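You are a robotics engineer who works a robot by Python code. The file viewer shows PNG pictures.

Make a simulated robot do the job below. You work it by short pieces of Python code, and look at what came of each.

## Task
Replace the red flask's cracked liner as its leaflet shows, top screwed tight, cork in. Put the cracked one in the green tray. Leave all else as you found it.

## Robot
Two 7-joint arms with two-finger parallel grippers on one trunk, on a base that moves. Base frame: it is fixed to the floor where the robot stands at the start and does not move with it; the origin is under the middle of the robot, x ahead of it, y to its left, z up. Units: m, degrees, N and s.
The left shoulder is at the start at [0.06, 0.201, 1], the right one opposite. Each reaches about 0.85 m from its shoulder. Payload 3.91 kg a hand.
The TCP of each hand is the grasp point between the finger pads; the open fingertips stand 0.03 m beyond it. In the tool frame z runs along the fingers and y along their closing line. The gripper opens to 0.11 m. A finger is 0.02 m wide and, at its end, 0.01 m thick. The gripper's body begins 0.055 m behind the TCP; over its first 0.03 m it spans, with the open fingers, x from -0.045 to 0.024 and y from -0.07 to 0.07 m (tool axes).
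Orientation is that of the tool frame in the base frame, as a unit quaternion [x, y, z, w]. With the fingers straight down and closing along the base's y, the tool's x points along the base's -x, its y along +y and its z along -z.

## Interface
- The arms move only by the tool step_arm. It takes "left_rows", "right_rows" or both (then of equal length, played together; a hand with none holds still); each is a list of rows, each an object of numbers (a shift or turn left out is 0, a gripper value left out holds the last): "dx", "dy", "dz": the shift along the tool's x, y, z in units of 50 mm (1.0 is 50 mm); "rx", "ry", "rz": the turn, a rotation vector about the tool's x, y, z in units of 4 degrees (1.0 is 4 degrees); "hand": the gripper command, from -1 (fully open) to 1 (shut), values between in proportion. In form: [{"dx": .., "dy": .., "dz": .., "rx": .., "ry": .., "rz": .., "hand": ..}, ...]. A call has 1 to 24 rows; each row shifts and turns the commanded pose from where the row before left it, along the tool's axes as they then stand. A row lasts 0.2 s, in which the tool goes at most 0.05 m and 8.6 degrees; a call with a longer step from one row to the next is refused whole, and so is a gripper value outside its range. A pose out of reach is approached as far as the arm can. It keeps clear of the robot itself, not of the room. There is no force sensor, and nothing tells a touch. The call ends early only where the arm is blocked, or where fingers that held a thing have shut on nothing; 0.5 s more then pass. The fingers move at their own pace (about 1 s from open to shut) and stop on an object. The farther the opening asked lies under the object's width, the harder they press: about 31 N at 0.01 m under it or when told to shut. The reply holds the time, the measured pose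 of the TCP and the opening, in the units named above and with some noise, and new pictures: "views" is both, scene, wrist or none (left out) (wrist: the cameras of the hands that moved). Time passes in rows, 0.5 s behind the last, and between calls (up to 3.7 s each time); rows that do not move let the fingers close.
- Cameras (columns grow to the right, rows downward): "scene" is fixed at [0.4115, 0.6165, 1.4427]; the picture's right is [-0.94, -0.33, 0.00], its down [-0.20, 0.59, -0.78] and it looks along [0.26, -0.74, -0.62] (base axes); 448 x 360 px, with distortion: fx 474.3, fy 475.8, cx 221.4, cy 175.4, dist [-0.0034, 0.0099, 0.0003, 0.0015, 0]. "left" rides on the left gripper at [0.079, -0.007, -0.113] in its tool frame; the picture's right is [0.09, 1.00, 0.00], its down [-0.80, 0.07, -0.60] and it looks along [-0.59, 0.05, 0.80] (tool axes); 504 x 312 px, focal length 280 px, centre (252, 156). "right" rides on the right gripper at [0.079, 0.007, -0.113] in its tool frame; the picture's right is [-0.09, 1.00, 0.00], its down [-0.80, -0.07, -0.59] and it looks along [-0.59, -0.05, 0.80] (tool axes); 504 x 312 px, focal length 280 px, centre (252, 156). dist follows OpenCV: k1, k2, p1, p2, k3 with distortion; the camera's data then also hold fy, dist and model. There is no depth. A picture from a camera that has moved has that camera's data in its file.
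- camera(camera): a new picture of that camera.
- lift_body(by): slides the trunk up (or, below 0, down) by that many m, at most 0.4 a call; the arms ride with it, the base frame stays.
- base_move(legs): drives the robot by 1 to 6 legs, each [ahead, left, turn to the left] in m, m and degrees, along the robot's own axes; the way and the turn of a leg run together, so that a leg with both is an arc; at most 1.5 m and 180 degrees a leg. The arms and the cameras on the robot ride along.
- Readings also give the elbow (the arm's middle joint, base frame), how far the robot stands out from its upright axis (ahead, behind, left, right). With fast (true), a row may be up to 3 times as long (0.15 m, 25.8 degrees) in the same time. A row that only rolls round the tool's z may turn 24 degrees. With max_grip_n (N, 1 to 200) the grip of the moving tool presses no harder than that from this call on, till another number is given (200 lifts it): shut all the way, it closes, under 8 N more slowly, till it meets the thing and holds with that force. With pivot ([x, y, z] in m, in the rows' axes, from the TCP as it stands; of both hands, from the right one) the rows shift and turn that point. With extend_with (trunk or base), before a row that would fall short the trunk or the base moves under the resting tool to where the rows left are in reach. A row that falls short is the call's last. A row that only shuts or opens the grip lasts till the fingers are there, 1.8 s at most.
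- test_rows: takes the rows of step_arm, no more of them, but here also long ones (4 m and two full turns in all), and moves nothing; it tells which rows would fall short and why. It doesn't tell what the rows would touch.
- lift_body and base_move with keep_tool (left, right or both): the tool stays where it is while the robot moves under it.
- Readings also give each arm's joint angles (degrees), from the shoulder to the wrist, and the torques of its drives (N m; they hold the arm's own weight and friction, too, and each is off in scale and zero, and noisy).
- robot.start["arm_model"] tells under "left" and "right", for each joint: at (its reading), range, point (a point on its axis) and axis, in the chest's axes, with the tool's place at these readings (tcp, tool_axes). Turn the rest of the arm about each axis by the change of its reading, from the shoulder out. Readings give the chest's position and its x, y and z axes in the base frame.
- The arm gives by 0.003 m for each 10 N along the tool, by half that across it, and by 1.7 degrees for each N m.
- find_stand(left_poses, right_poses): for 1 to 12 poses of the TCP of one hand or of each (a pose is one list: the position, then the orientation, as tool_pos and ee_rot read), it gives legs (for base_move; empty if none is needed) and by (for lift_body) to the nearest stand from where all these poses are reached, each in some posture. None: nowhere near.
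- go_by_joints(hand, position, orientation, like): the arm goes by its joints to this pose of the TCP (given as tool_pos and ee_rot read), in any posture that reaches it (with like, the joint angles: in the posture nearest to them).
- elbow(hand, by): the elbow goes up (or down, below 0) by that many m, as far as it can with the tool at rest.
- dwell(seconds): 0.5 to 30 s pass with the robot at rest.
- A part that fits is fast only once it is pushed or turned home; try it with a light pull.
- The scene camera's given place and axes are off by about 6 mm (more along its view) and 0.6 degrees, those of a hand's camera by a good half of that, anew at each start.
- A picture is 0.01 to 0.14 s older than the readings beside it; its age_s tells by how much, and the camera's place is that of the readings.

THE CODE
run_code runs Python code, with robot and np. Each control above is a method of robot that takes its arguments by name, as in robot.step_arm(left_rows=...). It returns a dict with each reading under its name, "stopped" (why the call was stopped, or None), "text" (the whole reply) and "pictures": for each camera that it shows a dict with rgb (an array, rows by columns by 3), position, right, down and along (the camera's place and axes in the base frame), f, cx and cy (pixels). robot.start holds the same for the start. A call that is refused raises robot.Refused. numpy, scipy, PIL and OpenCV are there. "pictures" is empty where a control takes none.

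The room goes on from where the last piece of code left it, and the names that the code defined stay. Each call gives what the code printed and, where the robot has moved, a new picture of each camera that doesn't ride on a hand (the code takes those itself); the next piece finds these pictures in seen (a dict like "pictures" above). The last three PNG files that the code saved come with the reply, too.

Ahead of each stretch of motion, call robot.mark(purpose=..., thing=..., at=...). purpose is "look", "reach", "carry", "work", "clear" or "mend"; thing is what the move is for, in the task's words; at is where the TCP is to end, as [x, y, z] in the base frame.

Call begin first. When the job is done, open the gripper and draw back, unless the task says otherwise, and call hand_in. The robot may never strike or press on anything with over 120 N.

Request:
begin()

```text
The code runs in /workdir/runs/start0.
time_s: 0.0
left_tool_pos: [0.5034, 0.1012, 1.0183]
left_ee_rot: [-0.001, 1.0, 0.0, -0.001]
left_opening: 0.11
left_joint angles: [-25.4, 32.6, -6.6, 78.0, -15.7, 77.0, 24.1]
left_joint torques: [-5.05, -12.26, 1.64, -6.5, 0.02, 0.02, -0.06]
left_elbow: [0.2228, 0.2233, 1.2926]
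right_tool_pos: [0.4011, -0.1926, 1.0162]
right_ee_rot: [0.0, 1.0, 0.0, -0.001]
right_opening: 0.1099
right_joint angles: [-9.2, 11.0, 5.6, 102.7, -21.4, 72.8, 22.3]
right_joint torques: [-3.15, -7.61, 2.48, -5.53, 0.08, 0.05, 0.09]
right_elbow: [0.1248, -0.3049, 1.3152]
trunk travel left (down, up): [-0.444, 0.146]
robot x, y, heading: [0.0008, -0.0045, 0.2]
stands out: [0.553, 0.287, 0.294, 0.376]
chest position: [0.0016, 0.0004, 1.0002]
chest axes: [[1.0, 0.0, -0.0018], [0.0, 1.0, 0.0003], [0.0018, -0.0003, 1.0]]
at 0 s; pictures: scene
```

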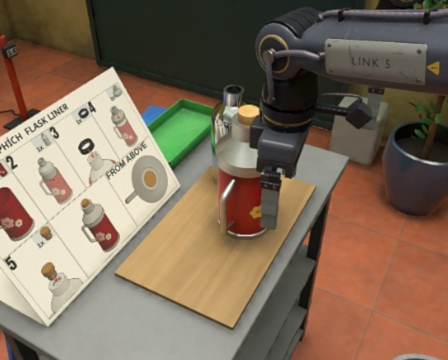

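```python
from PIL import Image
import cv2, json
print({k:v for k,v in robot.start.items() if k not in('pictures','text')})
def save(p,name,s=2):
    im=Image.fromarray(p['rgb']); im=im.resize((im.width*s,im.height*s),Image.LANCZOS); im.save(name)
P={}
for c in ['scene','left','right']:
    r=robot.camera(camera=c); P[c]=r['pictures'][c]; save(P[c],c+'0.png',3)
    print({k:v for k,v in P[c].items() if k!='rgb'})
```

```text
{'stopped': None, 'time_s': 0.0, 'left_tool_pos': [0.5034, 0.1012, 1.0183], 'left_ee_rot': [-0.001, 1.0, 0.0, -0.001], 'left_opening': 0.11, 'left_joint angles': [-25.4, 32.6, -6.6, 78.0, -15.7, 77.0, 24.1], 'left_joint torques': [-5.05, -12.26, 1.64, -6.5, 0.02, 0.02, -0.06], 'left_elbow': [0.2228, 0.2233, 1.2926], 'right_tool_pos': [0.4011, -0.1926, 1.0162], 'right_ee_rot': [0.0, 1.0, 0.0, -0.001], 'right_opening': 0.1099, 'right_joint angles': [-9.2, 11.0, 5.6, 102.7, -21.4, 72.8, 22.3], 'right_joint torques': [-3.15, -7.61, 2.48, -5.53, 0.08, 0.05, 0.09], 'right_elbow': [0.1248, -0.3049, 1.3152], 'trunk travel left (down, up)': [-0.444, 0.146], 'robot x, y, heading': [0.0008, -0.0045, 0.2], 'stands out': [0.553, 0.287, 0.294, 0.376], 'chest position': [0.0016, 0.0004, 1.0002], 'chest axes': [[1.0, 0.0, -0.0018], [0.0, 1.0, 0.0003], [0.0018, -0.0003, 1.0]], 'arm_model': {'left': {'at': [-25.37, 32.56, -6.61, 77.96, -15.73, 77.01, 24.12], 'range': [[-129.0, 129.0], [-84.0, 118.0], [-147.0, 147.0], [2.0, 152.0], [-164.0, 164.0], [-115.0, 115.0], [-172.0, 172.0]], 'point': [[0.0585, 0.1465, -0.1509], [0.0582, 0.2017, 0.0003], [0.1074, 0.2091, 0.0887], [0.222, 0.2263, 0.2949], [0.3109, 0.1865, 0.2727], [0.4997, 0.102, 0.2255], [0.4999, 0.102, 0.1555]], 'axis': [[-0.0017, 0.3432, 0.9393], [0.429, 0.8487, -0.3093], [-0.4847, -0.0727, -0.8717], [0.3384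, 0.9034, -0.2635], [-0.89, 0.3982, 0.2223], [0.4086, 0.9127, 0.0008], [-0.0027, 0.0003, 1.0]], 'slides': [False, False, False, False, False, False, False], 'tcp': [0.5003, 0.102, 0.0205], 'tool_axes': [[-1.0, 0.0, -0.0027], [0.0, 1.0, -0.0003], [0.0027, -0.0003, -1.0]]}, 'right': {'at': [-9.17, 11.04, 5.59, 102.69, -21.45, 72.79, 22.27], 'range': [[-129.0, 129.0], [-84.0, 118.0], [-147.0, 147.0], [2.0, 152.0], [-164.0, 164.0], [-115.0, 115.0], [-172.0, 172.0]], 'point': [[0.0585, -0.146, -0.1508], [0.0582, -0.2011, 0.0004], [0.0772, -0.2323, 0.095], [0.1216, -0.3051, 0.3157], [0.2099, -0.2689, 0.2864], [0.3976, -0.1921, 0.2241], [0.3977, -0.1921, 0.1541]], 'axis': [[0.0017, 0.3426, -0.9395], [-0.16, 0.9275, 0.338], [0.1874, -0.3076, 0.9329], [-0.2537, 0.9023, 0.3485], [0.8847, 0.3621, -0.2937], [-0.3791, 0.9253, -0.0011], [0.0025, -0.0002, -1.0]], 'slides': [False, False, False, False, False, False, False], 'tcp': [0.3981, -0.1921, 0.0191], 'tool_axes': [[-1.0, -0.0001, -0.0025], [-0.0001, 1.0, -0.0002], [0.0025, -0.0002, -1.0]]}}}
{'position': array([0.4115, 0.6165, 1.4427]), 'right': array([-0.9447, -0.3279,  0.    ]), 'down': array([-0.2043,  0.5886, -0.7822]), 'along': array([ 0.2564, -0.739 , -0.623 ]), 'f': 474.3, 'cx': 221.4, 'cy': 175.4, 'fy': 475.8, 'dist': array([-0.0034,  0.0099,  0.0003,  0.0015,  0.    ]), 'model': 'radial', 'age_s': 0.044}
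{'position': array([0.4264, 0.0932, 1.1323]), 'right': array([-0.0881,  0.9961, -0.0011]), 'down': array([0.8009, 0.0716, 0.5945]), 'along': array([ 0.5923,  0.0515, -0.8041]), 'f': 279.6, 'cx': 252.0, 'cy': 156.0, 'age_s': 0.016}
{'position': array([ 0.3233, -0.1852,  1.1294]), 'right': array([ 8.780e-02,  9.961e-01, -5.000e-04]), 'down': array([ 0.8014, -0.0703,  0.594 ]), 'along': array([ 0.5916, -0.0525, -0.8045]), 'f': 279.6, 'cx': 252.0, 'cy': 156.0, 'age_s': 0.028}
at 0 s; pictures: scene0.png, left0.png, right0.png
```

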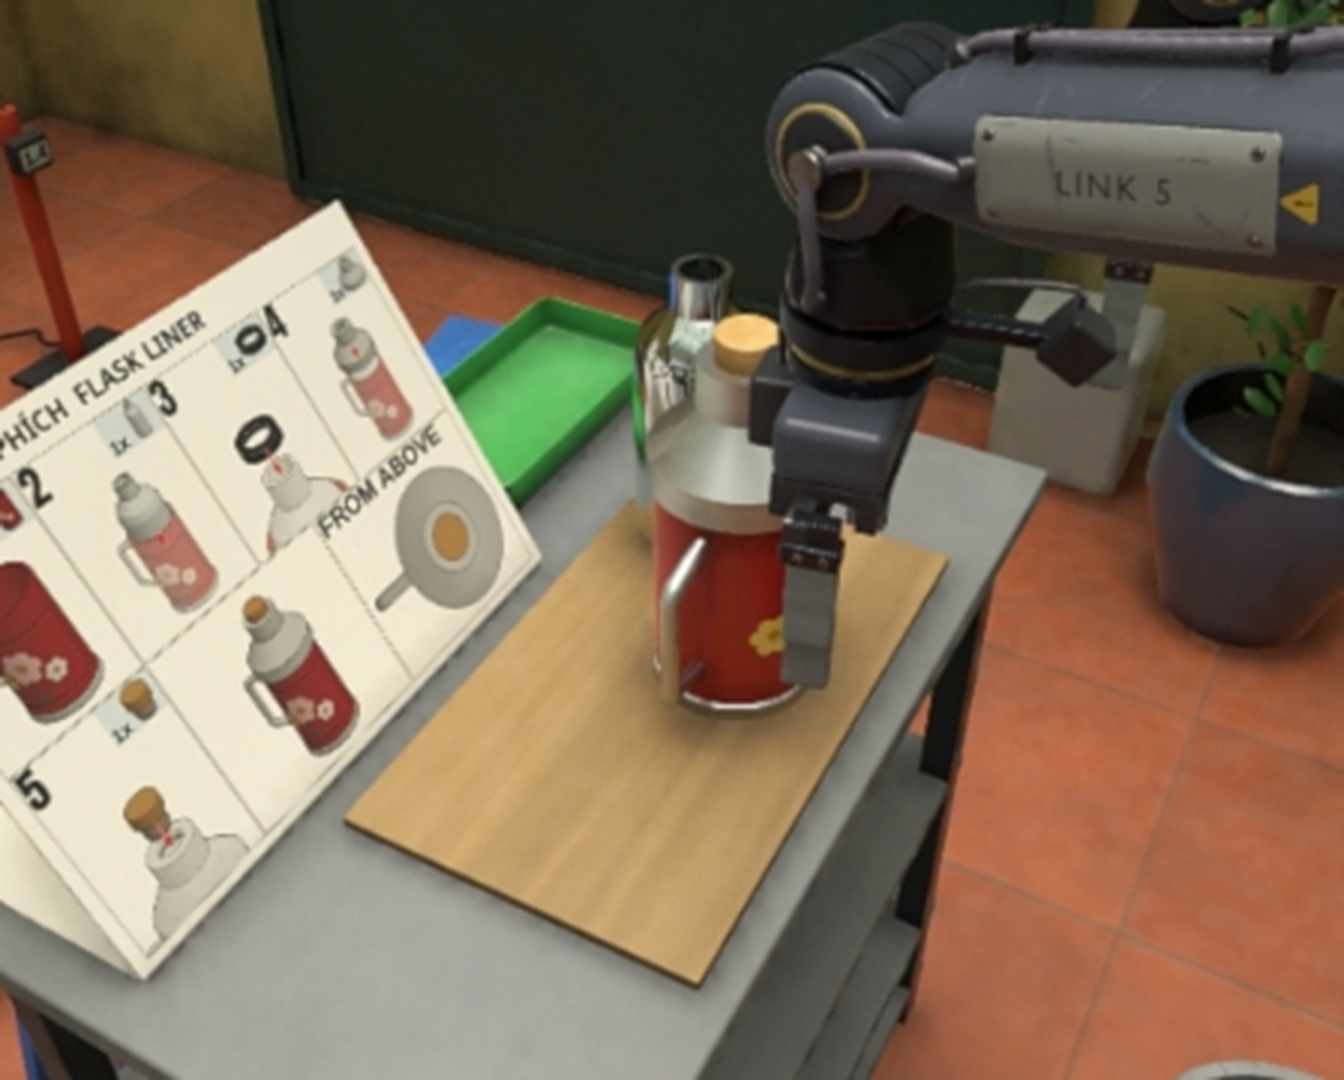

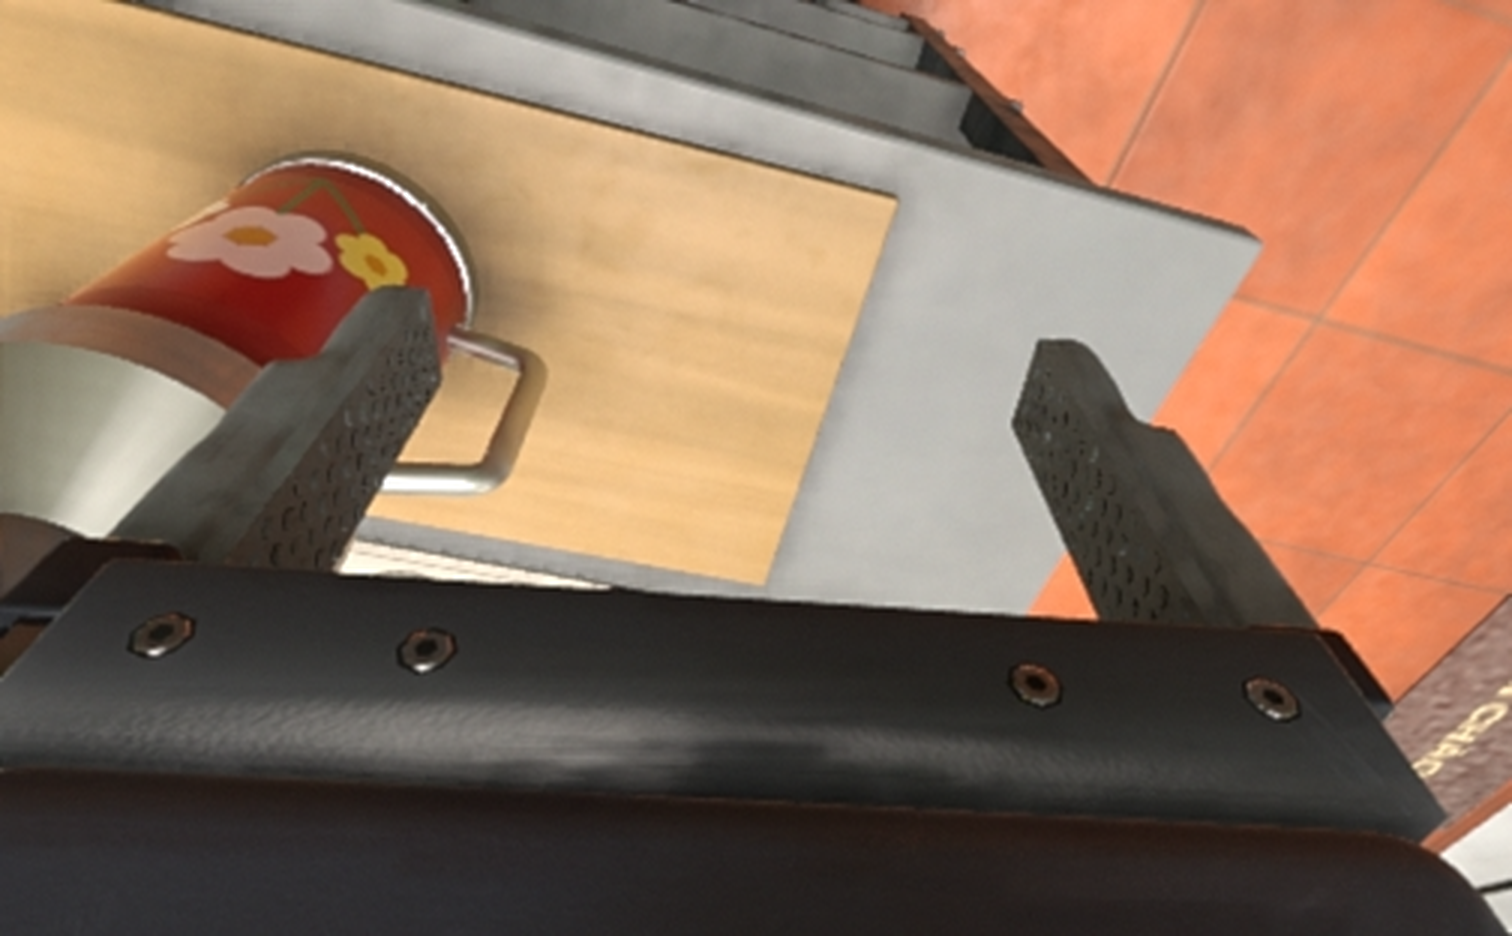

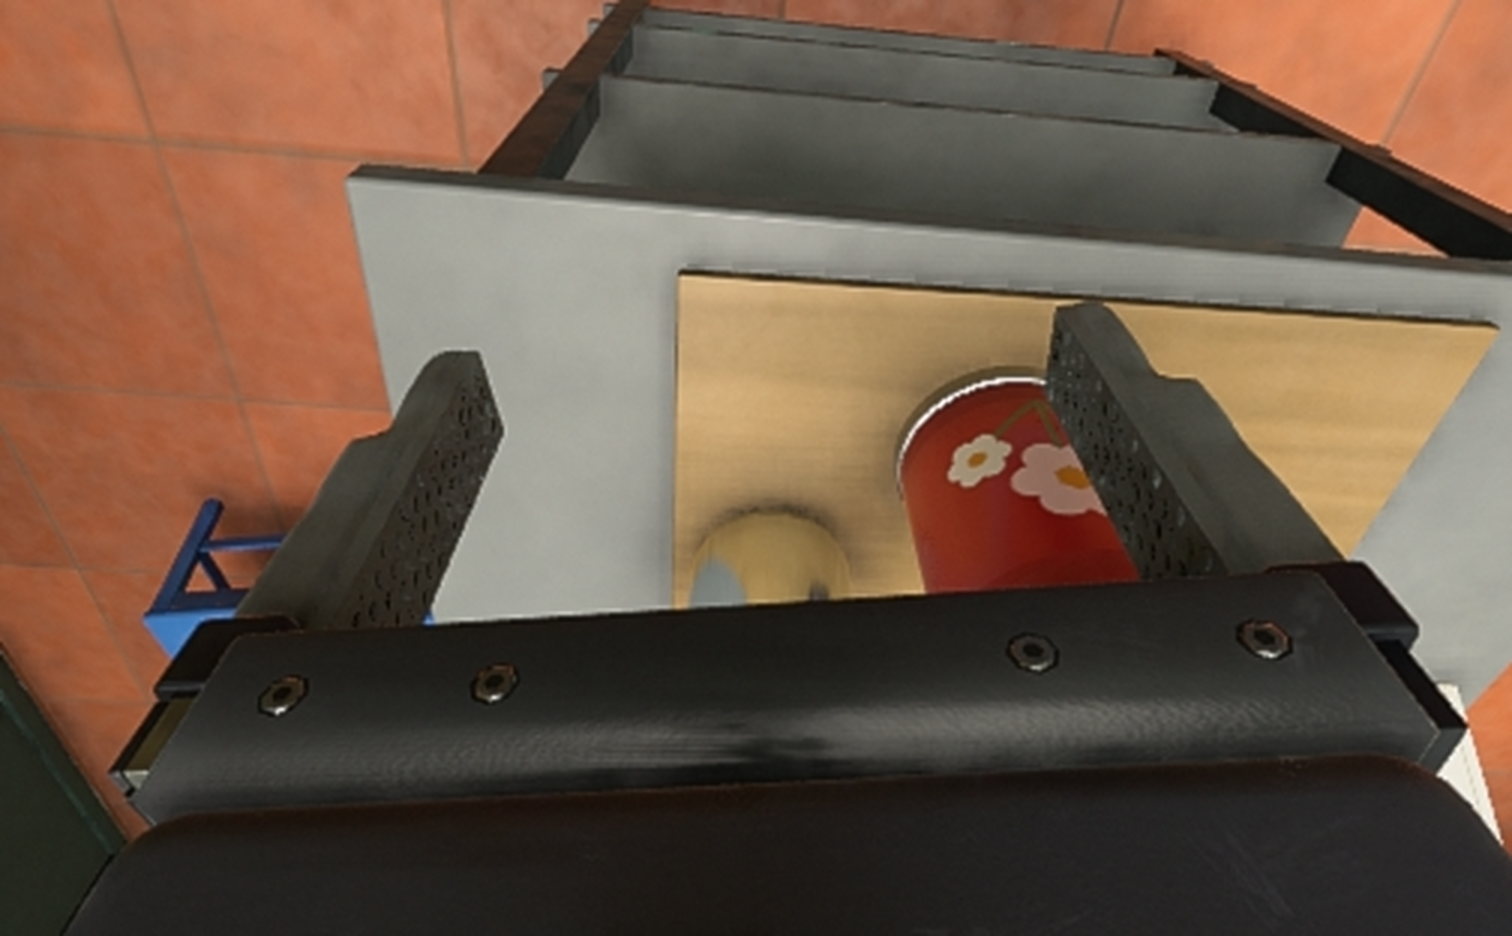

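```python
def avg(c,n=8):
    ps=[robot.camera(camera=c)['pictures'][c] for i in range(n)]
    p=dict(ps[-1]); p['rgb']=np.mean([q['rgb'].astype(float) for q in ps],0).round().astype(np.uint8); return p
def ray(p,u,v):
    x=(u-p['cx'])/p['f']; y=(v-p['cy'])/p.get('fy',p['f'])
    if 'dist' in p:
        K=np.array([[p['f'],0,p['cx']],[0,p['fy'],p['cy']],[0,0,1]])
        x,y=cv2.undistortPoints(np.array([[[u,v]]],float),K,np.array(p['dist']))[0,0]
    d=np.array(p['along'])+x*np.array(p['right'])+y*np.array(p['down'])
    return np.array(p['position']),d/np.linalg.norm(d)
def onz(p,u,v,z):
    o,d=ray(p,u,v); return o+d*(z-o[2])/d[2]
def proj(p,X):
    X=np.atleast_2d(X)-np.array(p['position'])
    c=np.stack([X@np.array(p['right']),X@np.array(p['down']),X@np.array(p['along'])],1)
    if 'dist' in p:
        K=np.array([[p['f'],0,p['cx']],[0,p['fy'],p['cy']],[0,0,1]])
        return cv2.projectPoints(c,np.zeros(3),np.zeros(3),K,np.array(p['dist']))[0][:,0]
    return np.stack([c[:,0]/c[:,2]*p['f']+p['cx'],c[:,1]/c[:,2]*p['f']+p['cy']],1)
def tri(*obs):
    A=np.zeros((3,3));b=np.zeros(3);rs=[]
    for p,u,v in obs:
        o,d=ray(p,u,v);M=np.eye(3)-np.outer(d,d);A+=M;b+=M@o;rs.append((o,M))
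    X=np.linalg.solve(A,b); return X,[round(float(np.linalg.norm(M@(X-o))),4) for o,M in rs]
def crop(p,box,name,s=6):
    im=Image.fromarray(p['rgb'] if isinstance(p,dict) else p).crop(box); im=im.resize((im.width*s,im.height*s),Image.BICUBIC); im.save(name)
S0=avg('scene',12); L0=avg('left',4); R0=avg('right',4)
# leaflet homography
src=np.float32([[336/3,201/3],[541/3,560/3],[146/3,980/3],[-130/3,490/3]])
dst=np.float32([[1300,50],[1300,950],[50,950],[50,50]])
H=cv2.getPerspectiveTransform(src,dst)
Image.fromarray(cv2.warpPerspective(S0['rgb'],H,(1350,1000),flags=cv2.INTER_CUBIC)).save('leaf.png')
crop(S0,(0,60,190,330),'leafc.png',5)
crop(S0,(130,70,330,250),'fl.png',6)
f=lambda u,v:((u+.5)/3-.5,(v+.5)/3-.5)
print(tri((S0,*f(699,982)),(L0,*f(897,199)),(R0,*f(1497,326))))
print(tri((S0,*f(947,559)),(R0,*f(680,274))))
print(tri((S0,*f(346,820)),(L0,*f(766,584))))
print(tri((S0,*f(1046,472)),(R0,*f(347,178))))
```

```text
(array([0.54843525, 0.16912003, 0.74612661]), [0.002, 0.002, 0.0002])
(array([ 0.4817907 , -0.23611875,  0.75244043]), [0.0004, 0.0004])
(array([0.7923126 , 0.13238052, 0.75030334]), [0.0037, 0.0037])
(array([ 0.42541145, -0.37974911,  0.74758596]), [0.0002, 0.0002])
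at 0 s; pictures: leaf.png, leafc.png, fl.png
```

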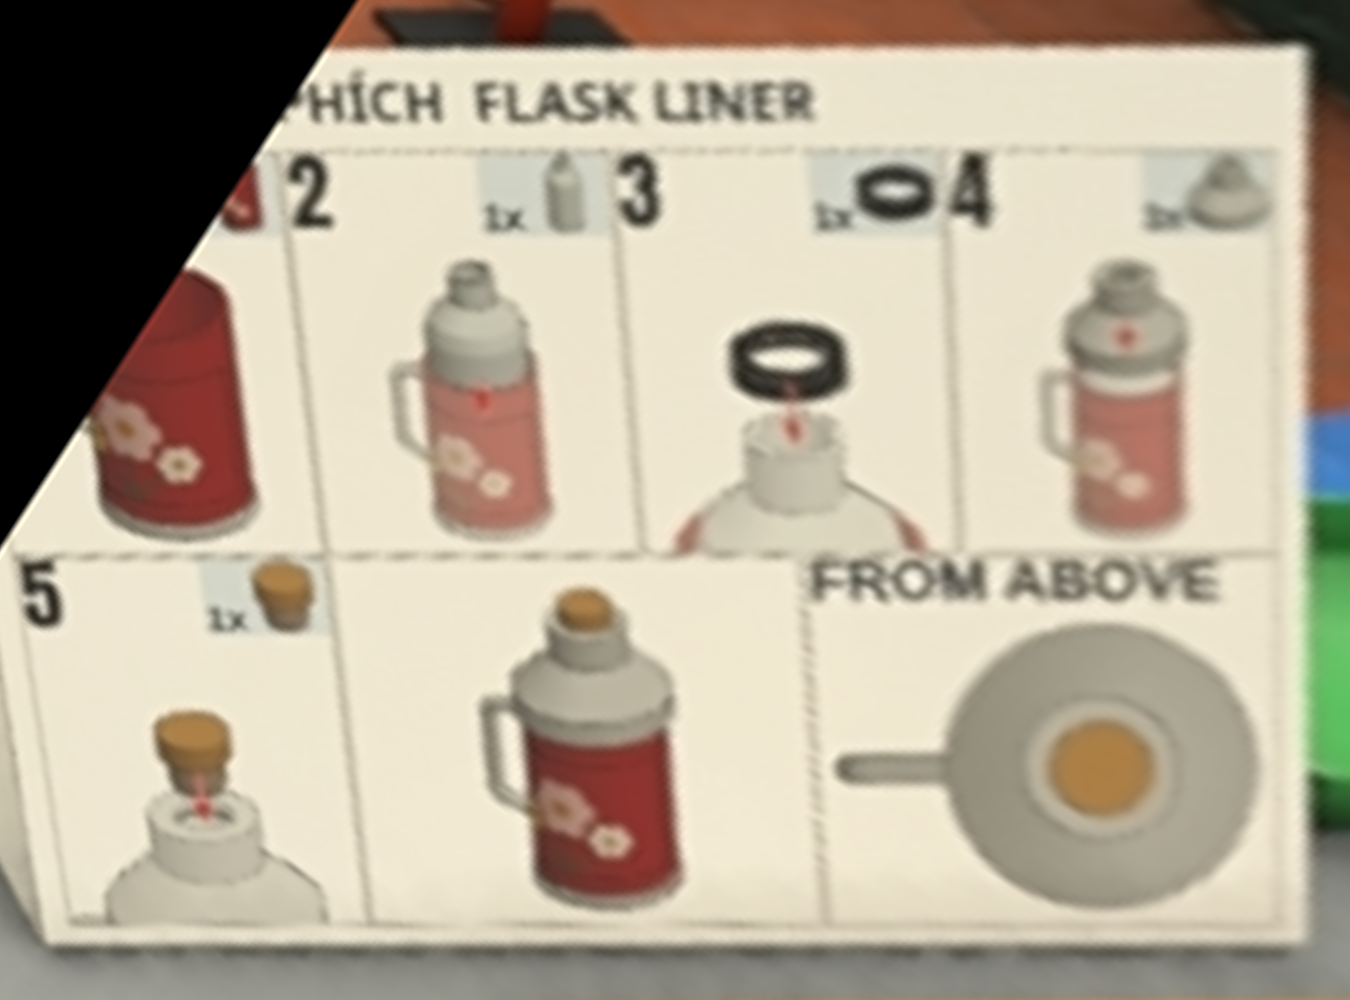

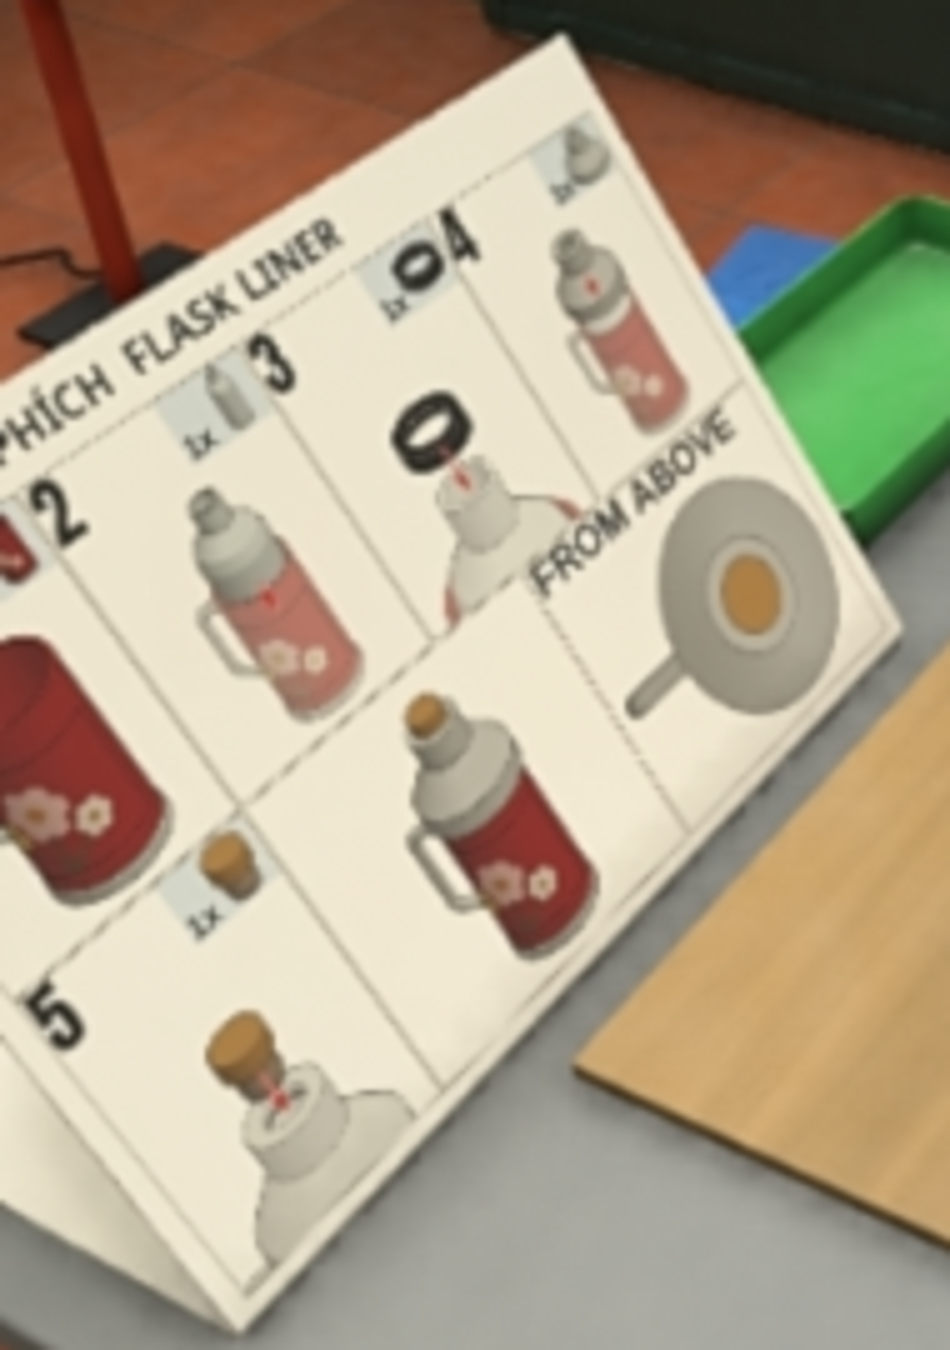

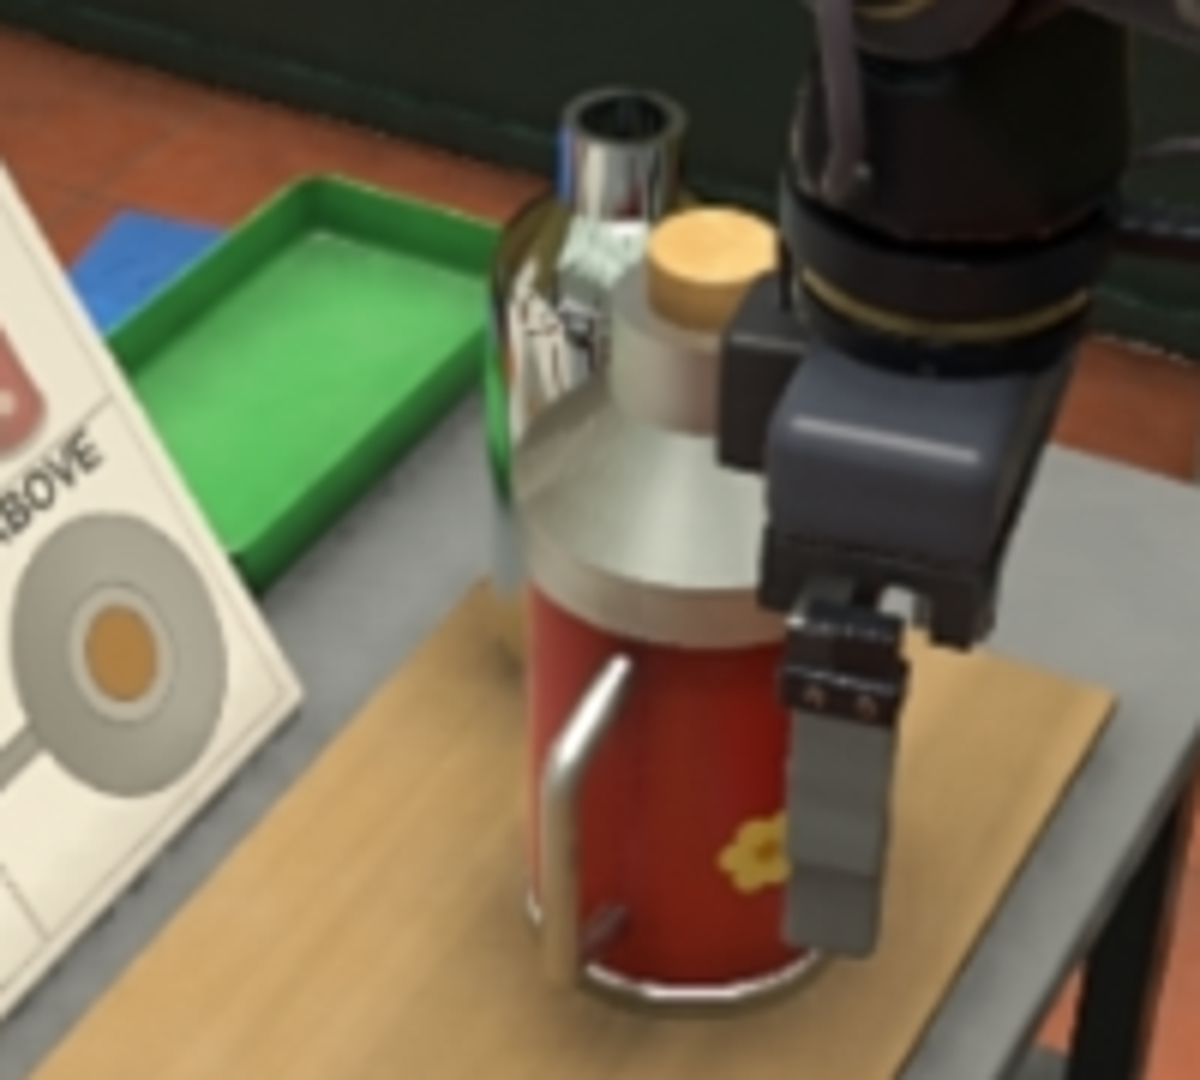

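```python
from PIL import ImageDraw
from scipy.optimize import least_squares
from scipy.spatial.transform import Rotation as Rot, Slerp
def circ(c,r,z,n=72):
    t=np.linspace(0,2*np.pi,n+1); return np.stack([c[0]+r*np.cos(t),c[1]+r*np.sin(t),np.full(n+1,z)],1)
def overlay(p,curves,box,name,s=6,gamma=1.0):
    rgb=p['rgb']
    if gamma!=1: rgb=(255*(rgb/255.)**gamma).astype(np.uint8)
    im=Image.fromarray(rgb).crop(box); im=im.resize((im.width*s,im.height*s),Image.BICUBIC); d=ImageDraw.Draw(im)
    cols=['cyan','yellow','magenta','lime','white','orange','blue']
    for i,C in enumerate(curves):
        q=(proj(p,C)+.5-np.array(box[:2]))*s
        if len(q)==1: d.ellipse([q[0,0]-3,q[0,1]-3,q[0,0]+3,q[0,1]+3],outline=cols[i%7])
        else: d.line([tuple(x) for x in q],fill=cols[i%7],width=1)
    if name: im.save(name)
    return im
def fitc(pts):
    pts=np.array(pts)[:,:2]
    r=least_squares(lambda a:np.linalg.norm(pts-a[:2],axis=1)-a[2],[*pts.mean(0),.05]); return r.x.round(4),np.abs(r.fun).max().round(4)
g=lambda u,v:((u+.5)/6-.5+130,(v+.5)/6-.5+70)
print('base L',fitc([onz(L0,*f(*q),0.752) for q in [(245,178),(280,157),(330,151),(390,172),(440,212),(472,262),(478,310)]]))
print('base R',fitc([onz(R0,*f(*q),0.752) for q in [(897,480),(897,440),(920,402),(960,376),(1010,365),(1045,368)]]))
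print('base S',fitc([onz(S0,*g(*q),0.752) for q in [(527,915),(590,990),(640,1008),(700,1012),(760,1002),(820,970)]]))
for z in (0.98,1.0,1.02,1.04,1.06): print(z,'cork',onz(S0,*g(714,246),z),'liner',onz(S0,*g(623,117),z))
for z in (0.745,0.775): print('tray',[onz(S0,*g(*q),z).round(3) for q in [(315,175),(320,232),(250,560),(255,595),(497,228)]])
print('leaf',onz(S0,*f(541,562),.745),onz(S0,*f(146,980),.745))
crop(R0,(200,80,400,220),'r.png',6)
crop(L0,(0,30,200,200),'l.png',6)
```

```text
base L (array([ 0.6096, -0.0868,  0.0593]), np.float64(0.0006))
base R (array([ 0.6014, -0.078 ,  0.0557]), np.float64(0.0004))
base S (array([ 0.6034, -0.081 ,  0.0568]), np.float64(0.0006))
0.98 cork [ 0.61767454 -0.13426849  0.98      ] liner [ 0.67078509 -0.20497692  0.98      ]
1.0 cork [ 0.60876274 -0.10181686  1.        ] liner [ 0.65957761 -0.16946895  1.        ]
1.02 cork [ 0.59985094 -0.06936523  1.02      ] liner [ 0.64837013 -0.13396098  1.02      ]
1.04 cork [ 0.59093914 -0.0369136   1.04      ] liner [ 0.63716265 -0.09845301  1.04      ]
1.06 cork [ 0.58202733 -0.00446197  1.06      ] liner [ 0.62595517 -0.06294504  1.06      ]
tray [array([ 0.928, -0.516,  0.745]), array([ 0.904, -0.466,  0.745]), array([ 0.83 , -0.217,  0.745]), array([ 0.819, -0.196,  0.745]), array([ 0.825, -0.498,  0.745])]
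tray [array([ 0.906, -0.467,  0.775]), array([ 0.883, -0.42 ,  0.775]), array([ 0.812, -0.181,  0.775]), array([ 0.802, -0.161,  0.775]), array([ 0.808, -0.45 ,  0.775])]
leaf [ 0.774341   -0.13981418  0.745     ] [0.84145527 0.27043131 0.745     ]
at 0 s; pictures: r.png, l.png
```

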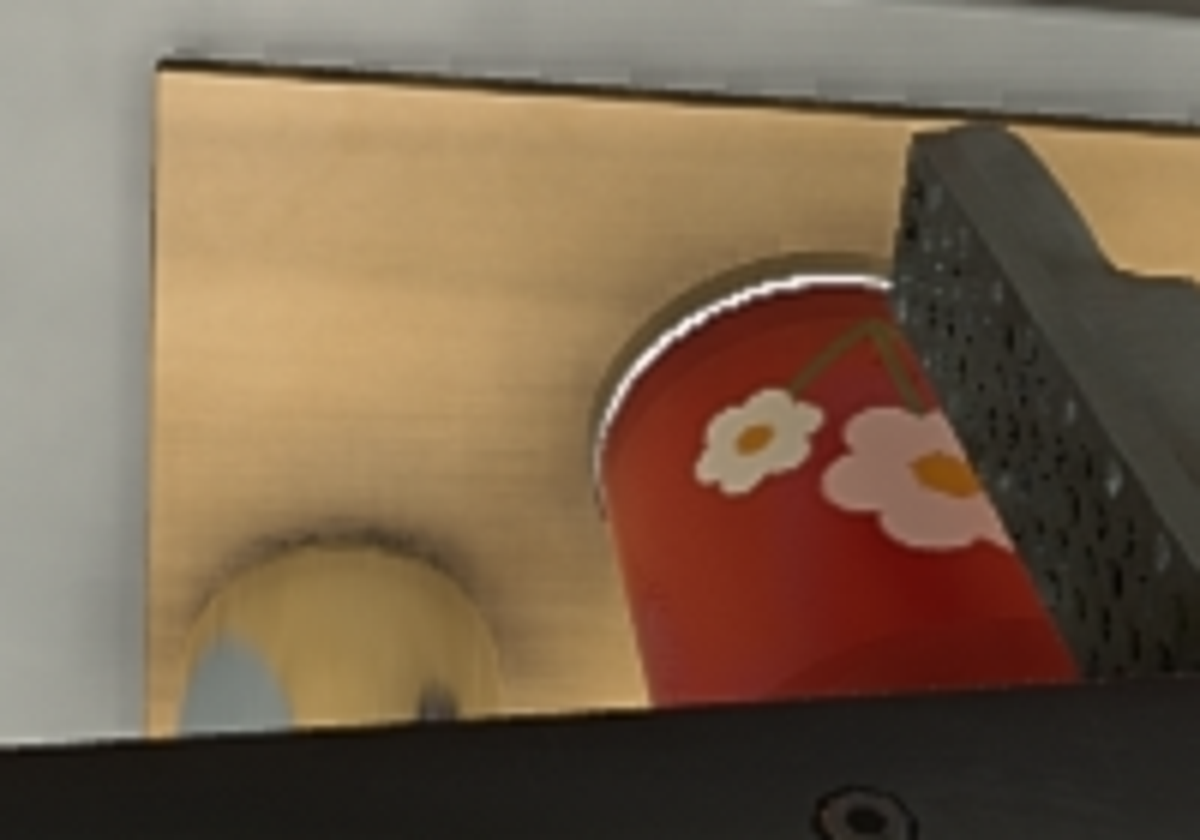

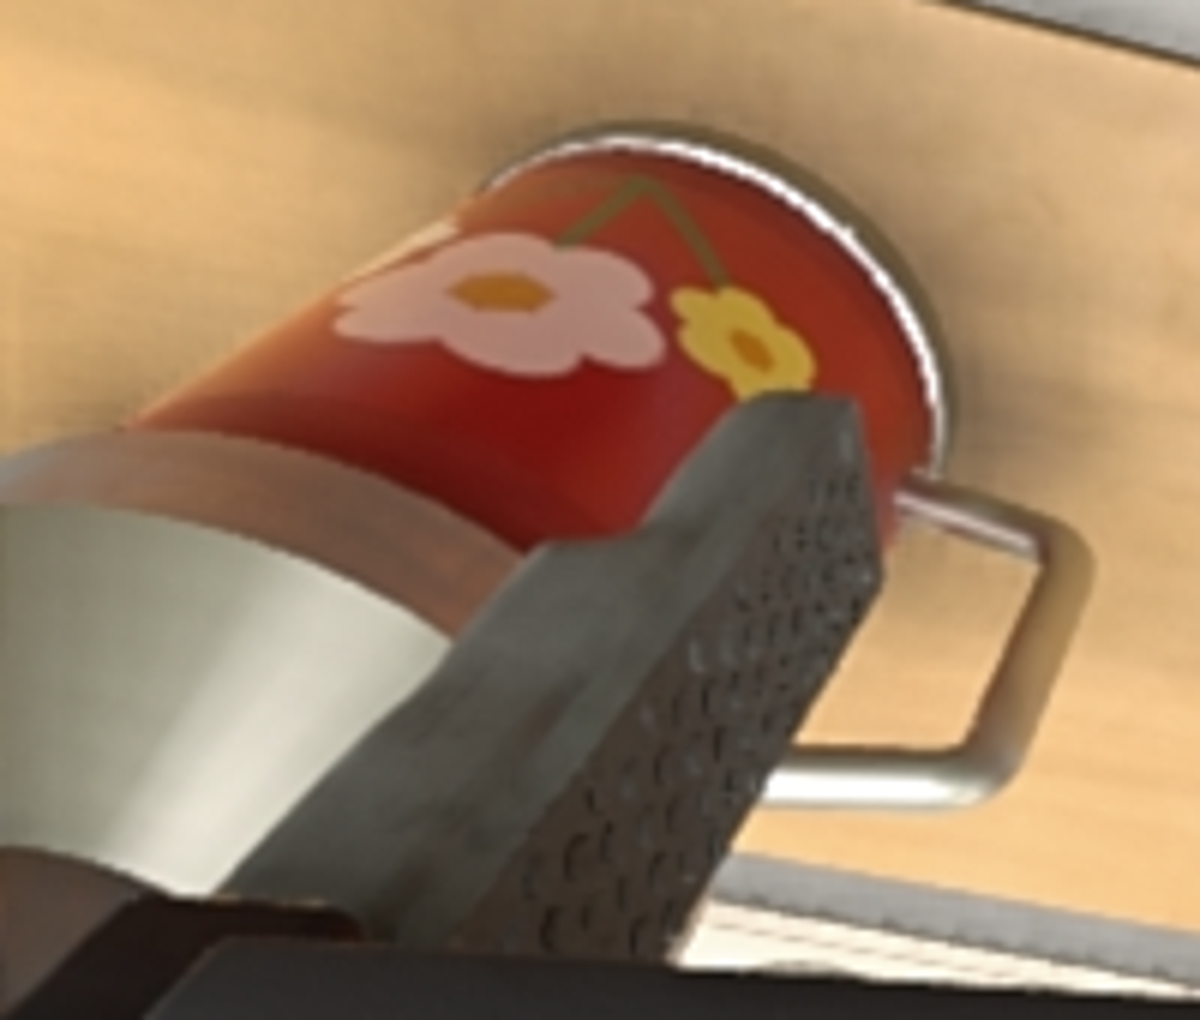

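```python
F=np.array([0.604,-0.081])
gl=lambda u,v:((u+.5)/6-.5+0,(v+.5)/6-.5+30)
gr=lambda u,v:((u+.5)/6-.5+200,(v+.5)/6-.5+80)
print('handle top corner',tri((S0,*g(562,770)),(L0,*gl(990,782))))
print('handle bot corner',tri((S0,*g(562,968)),(L0,*gl(1068,548))))
print('yellow flower',tri((S0,*g(768,850)),(L0,*gl(752,350))))
print('stem',tri((R0,*gr(873,322)),(L0,*gl(640,182))))
print('pink',tri((R0,*gr(950,476)),(L0,*gl(502,293))))
print('liner base',fitc([onz(R0,*gr(*q),0.756) for q in [(190,635),(225,580),(280,552),(350,543),(420,558),(470,595),(495,645)]]))
N=np.array([0.672,-0.213])
cur=[circ(F,.057,.752),circ(F,.054,.76),circ(F,.056,.915),circ(F,.056,.935),circ(F,.027,.968),circ(F,.027,.995),circ(F,.0175,1.013),circ(N,.019,.976),circ(N,.044,.92),circ(N,.044,.76)]
overlay(S0,cur,(180,70,330,250),'a.png');overlay(L0,cur,(0,30,200,200),'b.png');overlay(R0,cur,(200,80,400,220),'c.png')
```

```text
handle top corner (array([0.61796579, 0.01482825, 0.88751682]), [0.0022, 0.0022])
handle bot corner (array([0.61970697, 0.00961729, 0.79899162]), [0.002, 0.002])
yellow flower (array([ 0.56841962, -0.0439874 ,  0.81874613]), [0.0025, 0.0025])
stem (array([ 0.54692163, -0.07242953,  0.79055223]), [0.0026, 0.0026])
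pink (array([ 0.54775881, -0.07179853,  0.84961339]), [0.0021, 0.0021])
liner base (array([ 0.6751, -0.2085,  0.0468]), np.float64(0.0004))
at 0 s; pictures: a.png, b.png, c.png
```

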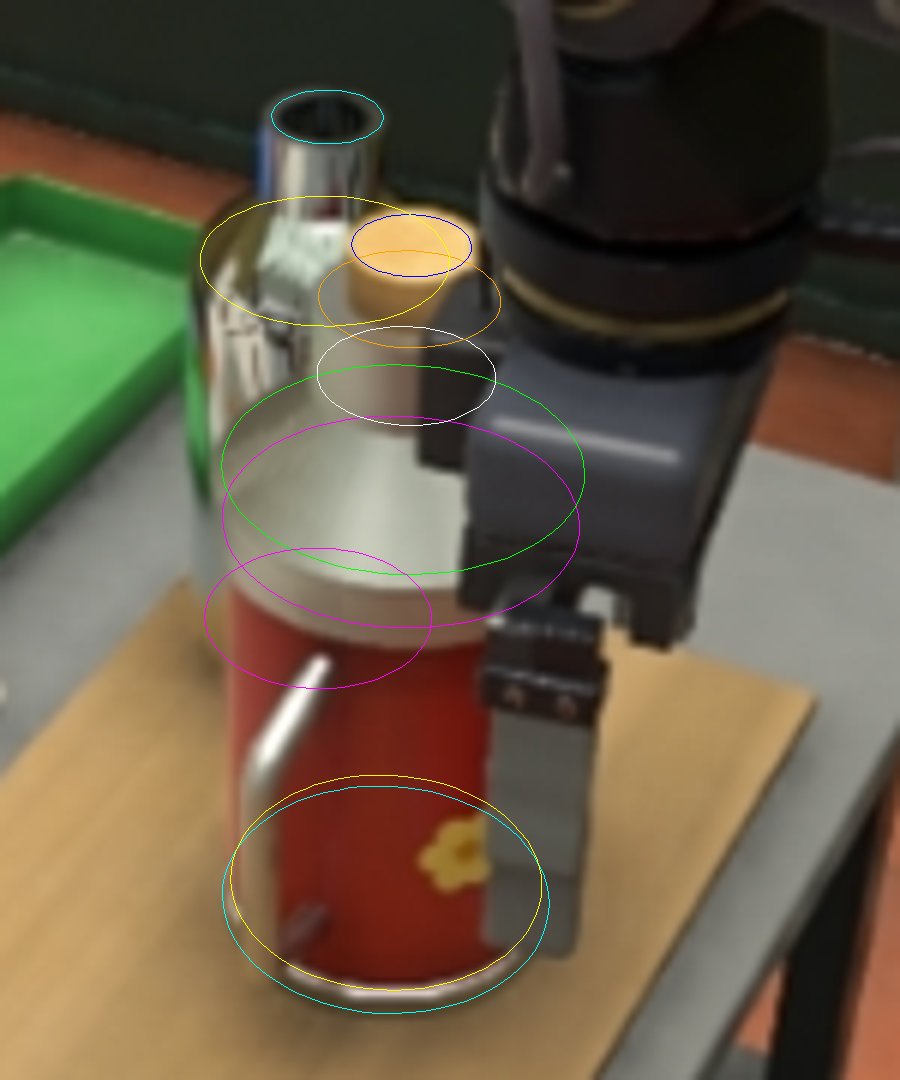

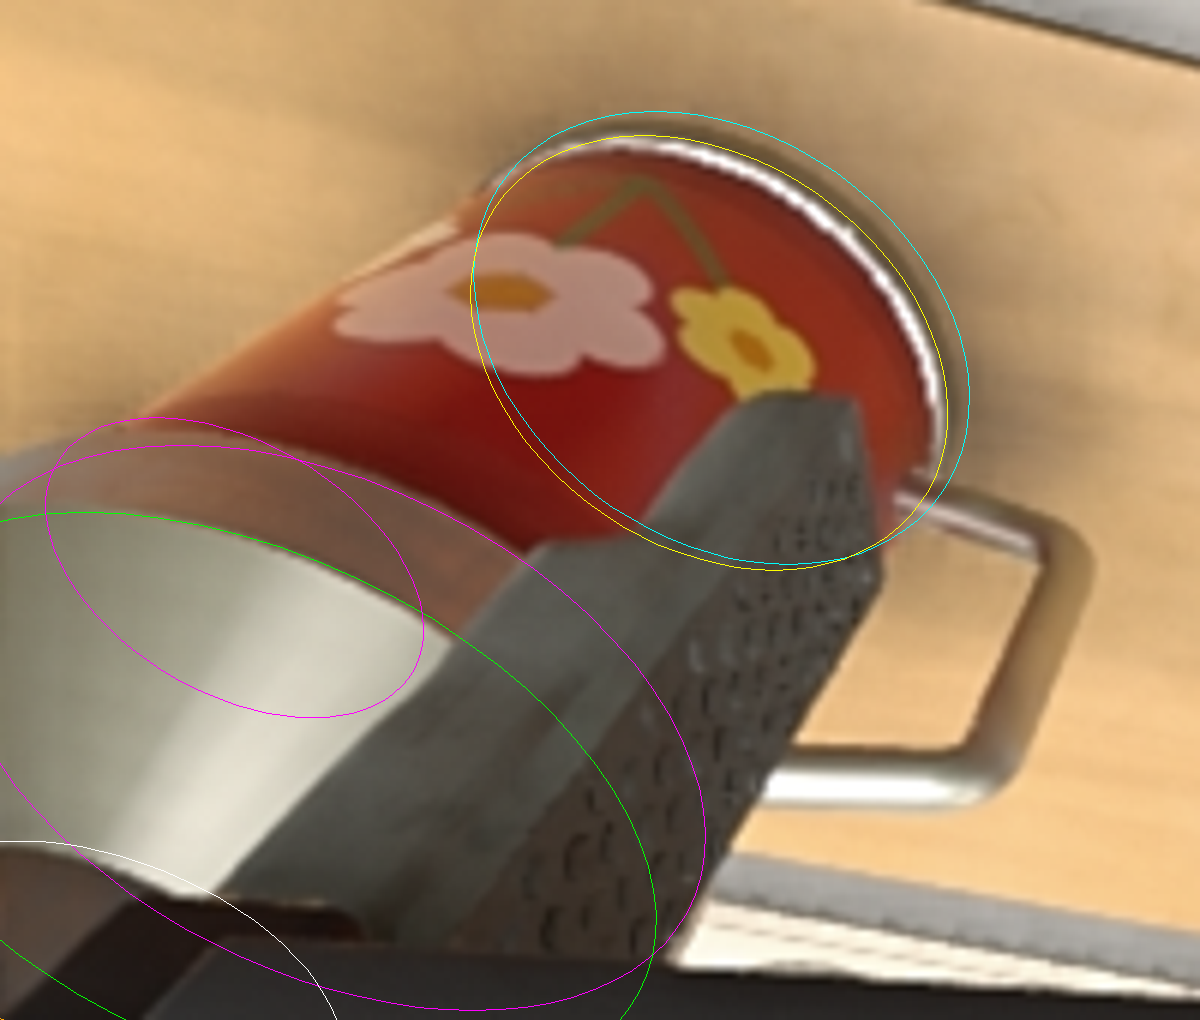

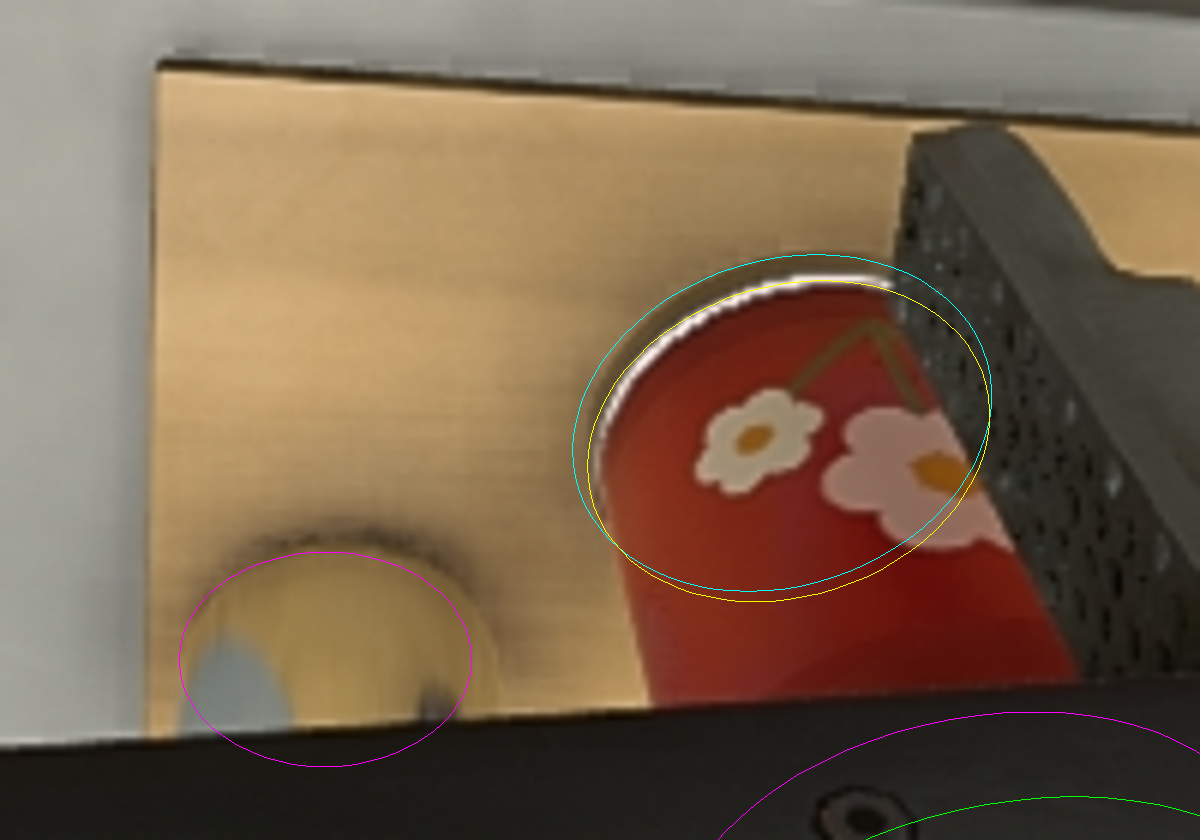

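```python
AM=robot.start['arm_model']
def fk(h,q,chest):
    m=AM[h];R=np.eye(3);t=np.zeros(3);pts=[]
    for i in range(7):
        p=np.array(m['point'][i]);a=np.array(m['axis'][i]);a/=np.linalg.norm(a)
        pts.append(R@p+t+chest)
        Ri=Rot.from_rotvec(a*np.radians(q[i]-m['at'][i])).as_matrix()
        t=R@(p-Ri@p)+t;R=R@Ri
    return R@np.array(m['tcp'])+t+chest,R@np.array(m['tool_axes']).T,np.array(pts)
def ik(h,p,R,q0,chest):
    lo,hi=np.array(AM[h]['range']).T
    def e(q):
        a,b,_=fk(h,q,chest);return np.r_[(a-p)*100,Rot.from_matrix(b.T@R).as_rotvec()*20,(q-q0)*0.0005]
    r=least_squares(e,np.clip(q0,lo+1,hi-1),bounds=(lo,hi));return r.x,np.linalg.norm(r.fun[:6])
Rz=lambda a:Rot.from_euler('z',a,degrees=True).as_matrix()
Ry=lambda a:Rot.from_euler('y',a,degrees=True).as_matrix()
Rx=lambda a:Rot.from_euler('x',a,degrees=True).as_matrix()
D0=np.diag([-1.,1,-1])
def ori(yaw,tilt=0): return Rz(yaw)@Ry(-tilt)@D0   # tilt>0: fingers lean toward the heading yaw (camera below)
print(ori(80.7,-78).round(2))
RL=ori(80.7,-78); HC=np.array([0.618,0.012,0.888])
for chest in ([0.1,0,1.0],[0.1,0,1.08],[0.1,-.05,1.08]):
    chest=np.array(chest)
    q=np.array(AM['left']['at']);p0,R0_,_=fk('left',q,chest)
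    sl=Slerp([0,1],Rot.from_matrix([R0_,RL]))
    for s in np.linspace(0,1,12): q,e=ik('left',p0+(HC-p0)*s,sl(s).as_matrix(),q,chest)
    pts=fk('left',q,chest)[2];print(chest,'L',q.round(),round(e,3),pts[3].round(2),proj(S0,pts[[3,5]]).round())
    q=np.array(AM['right']['at'])
    for nm,p,R in [('cork',[.604,-.081,1.03],ori(0)),('lift',[.604,-.081,1.18],ori(0)),('lift t',[.604,-.081,1.16],ori(0,35)),('tray',[.86,-.32,.975],ori(-10,35)),('new',[.675,-.21,1.18],ori(0)),('down',[.53,-.3,.78],ori(0))]:
        q,e=ik('right',np.array(p),R,q,chest);print('   ',nm,q.round(),round(e,3))
print(proj(S0,[[.604,-.081,.93]]))
r=robot.camera(camera='scene');print(r.keys())
```

```text
[[-0.03 -0.99 -0.16]
 [-0.21  0.16 -0.97]
 [ 0.98  0.   -0.21]]
[0.1 0.  1. ] L [ 8. 59.  6. 80. 54. 72. 47.] 0.0 [0.45 0.3  1.15] [[301. 214.]
 [157. 254.]]
    cork [-19.  34.   7.  74. -22.  81.  30.] 0.0
    lift [-26.  37.   7.  45. -22. 109.  26.] 0.0
    lift t [-28.  16.   8.  85. -41.  64.  43.] 0.0
    tray [  8.  55.  10.  40. -36.  51.  13.] 0.0
    new [-19.  47. -28.  21.  -0. 115.  -1.] 0.401
    down [ -7.  40. -28. 107.  -4.  31. -12.] 0.0
[0.1  0.   1.08] L [12. 70.  8. 75. 51. 69. 42.] 0.0 [0.47 0.3  1.17] [[277. 197.]
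 [157. 254.]]
    cork [-17.  38.   5.  83. -24.  68.  32.] 0.0
    lift [-22.  34.   7.  63. -21.  93.  29.] 0.0
    lift t [-27.  17.   5.  98. -46.  51.  51.] 0.0
    tray [ 11.  59.  10.  46. -41.  41.  18.] 0.0
    new [ -4.  40.  17.  45. -30. 101.  13.] 0.0
    down [ 20.  49.   1. 105. -47.  28.  24.] 0.0
[ 0.1  -0.05  1.08] L [15. 68.  5. 74. 49. 75. 41.] 0.0 [0.46 0.27 1.17] [[293. 176.]
 [157. 254.]]
    cork [-22.  43.   5.  79. -23.  70.  37.] 0.0
    lift [-27.  38.   7.  59. -21.  94.  33.] 0.0
    lift t [-33.  23.   4.  94. -47.  54.  56.] 0.0
    tray [  6.  59.   8.  49. -43.  40.  26.] 0.0
    new [ -9.  42.  16.  45. -30. 101.  18.] 0.0
    down [ 11.  51.  -1. 107. -48.  26.  32.] 0.0
[[246.54031637 149.11597719]]
dict_keys(['stopped', 'text', 'taken', 'pictures'])
at 0 s; pictures: none, as the robot has not moved
```

```python
ST={}
def upd(r):
    for k,v in r.items():
        if k not in('pictures','text'): ST[k]=v
    if r.get('stopped'): print('STOPPED',r['stopped'])
    return r
def pose(h): return np.array(ST[h+'_tool_pos']),Rot.from_quat(ST[h+'_ee_rot']).as_matrix()
def show(*hs):
    for h in hs or('left','right'): print(h,ST[h+'_tool_pos'],ST[h+'_ee_rot'],'open',ST[h+'_opening'],'q',ST[h+'_joint angles'],'tau',ST[h+'_joint torques'])
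upd(robot.start)
L0['tool']=pose('left');R0['tool']=pose('right')
def snap(c,n=3):
    p=avg(c,n)
    if c!='scene': p['tool']=pose(c)
    p['st']=dict(ST);return p
robot.mark(purpose='reach',thing='red flask',at=[0.593,0.101,1.108])
r=upd(robot.lift_body(by=0.09));print(r['text'])
L1=snap('left');R1=snap('right')
r=upd(robot.base_move(legs=[[0.09,0,0]]));print(r['text'])
L2=snap('left');R2=snap('right');S2=snap('scene',6)
save(L2,'a.png',2);save(R2,'b.png',2);save(S2,'c.png',3)
```

```text
time_s: 1.7
left_tool_pos: [0.5037, 0.102, 1.1073]
left_ee_rot: [-0.001, 1.0, 0.001, -0.002]
left_opening: 0.11
left_joint angles: [-25.3, 32.6, -6.6, 78.1, -15.7, 76.9, 24.1]
left_joint torques: [-5.45, -12.8, 1.65, -6.66, 0.05, 0.11, -0.05]
left_elbow: [0.2249, 0.2261, 1.3834]
right_tool_pos: [0.4017, -0.1931, 1.1047]
right_ee_rot: [0.0, 1.0, 0.0, -0.002]
right_opening: 0.1099
right_joint angles: [-9.1, 11.2, 5.6, 102.7, -21.5, 72.7, 22.3]
right_joint torques: [-3.68, -8.11, 2.67, -5.78, 0.18, 0.12, 0.07]
right_elbow: [0.1262, -0.3054, 1.4043]
trunk travel left (down, up): [-0.534, 0.056]
robot x, y, heading: [0.0008, -0.0045, 0.2]
stands out: [0.554, 0.287, 0.294, 0.376]
chest position: [0.0026, -0.0003, 1.0904]
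chest axes: [[1.0, 0.0, -0.0019], [0.0, 1.0, 0.0003], [0.0019, -0.0003, 1.0]]
time_s: 3.1
left_tool_pos: [0.5957, 0.102, 1.1077]
left_ee_rot: [-0.001, 1.0, 0.0, -0.002]
left_opening: 0.11
left_joint angles: [-25.3, 32.6, -6.6, 78.0, -15.7, 77.0, 24.1]
left_joint torques: [-5.17, -13.02, 1.69, -6.14, 0.02, 0.07, -0.04]
left_elbow: [0.3149, 0.2252, 1.3839]
right_tool_pos: [0.4939, -0.1937, 1.1056]
right_ee_rot: [0.0, 1.0, 0.0, -0.002]
right_opening: 0.1099
right_joint angles: [-9.0, 11.2, 5.6, 102.6, -21.4, 72.8, 22.2]
right_joint torques: [-3.28, -8.33, 2.59, -5.33, 0.09, 0.12, 0.09]
right_elbow: [0.2158, -0.3059, 1.4038]
trunk travel left (down, up): [-0.534, 0.056]
robot x, y, heading: [0.0884, 0.0014, 0.1]
stands out: [0.555, 0.287, 0.294, 0.376]
chest position: [0.0926, 0.0009, 1.089]
chest axes: [[1.0, 0.0, -0.0024], [0.0, 1.0, 0.0003], [0.0024, -0.0003, 1.0]]
at 3 s; pictures: scene, a.png, b.png, c.png
```

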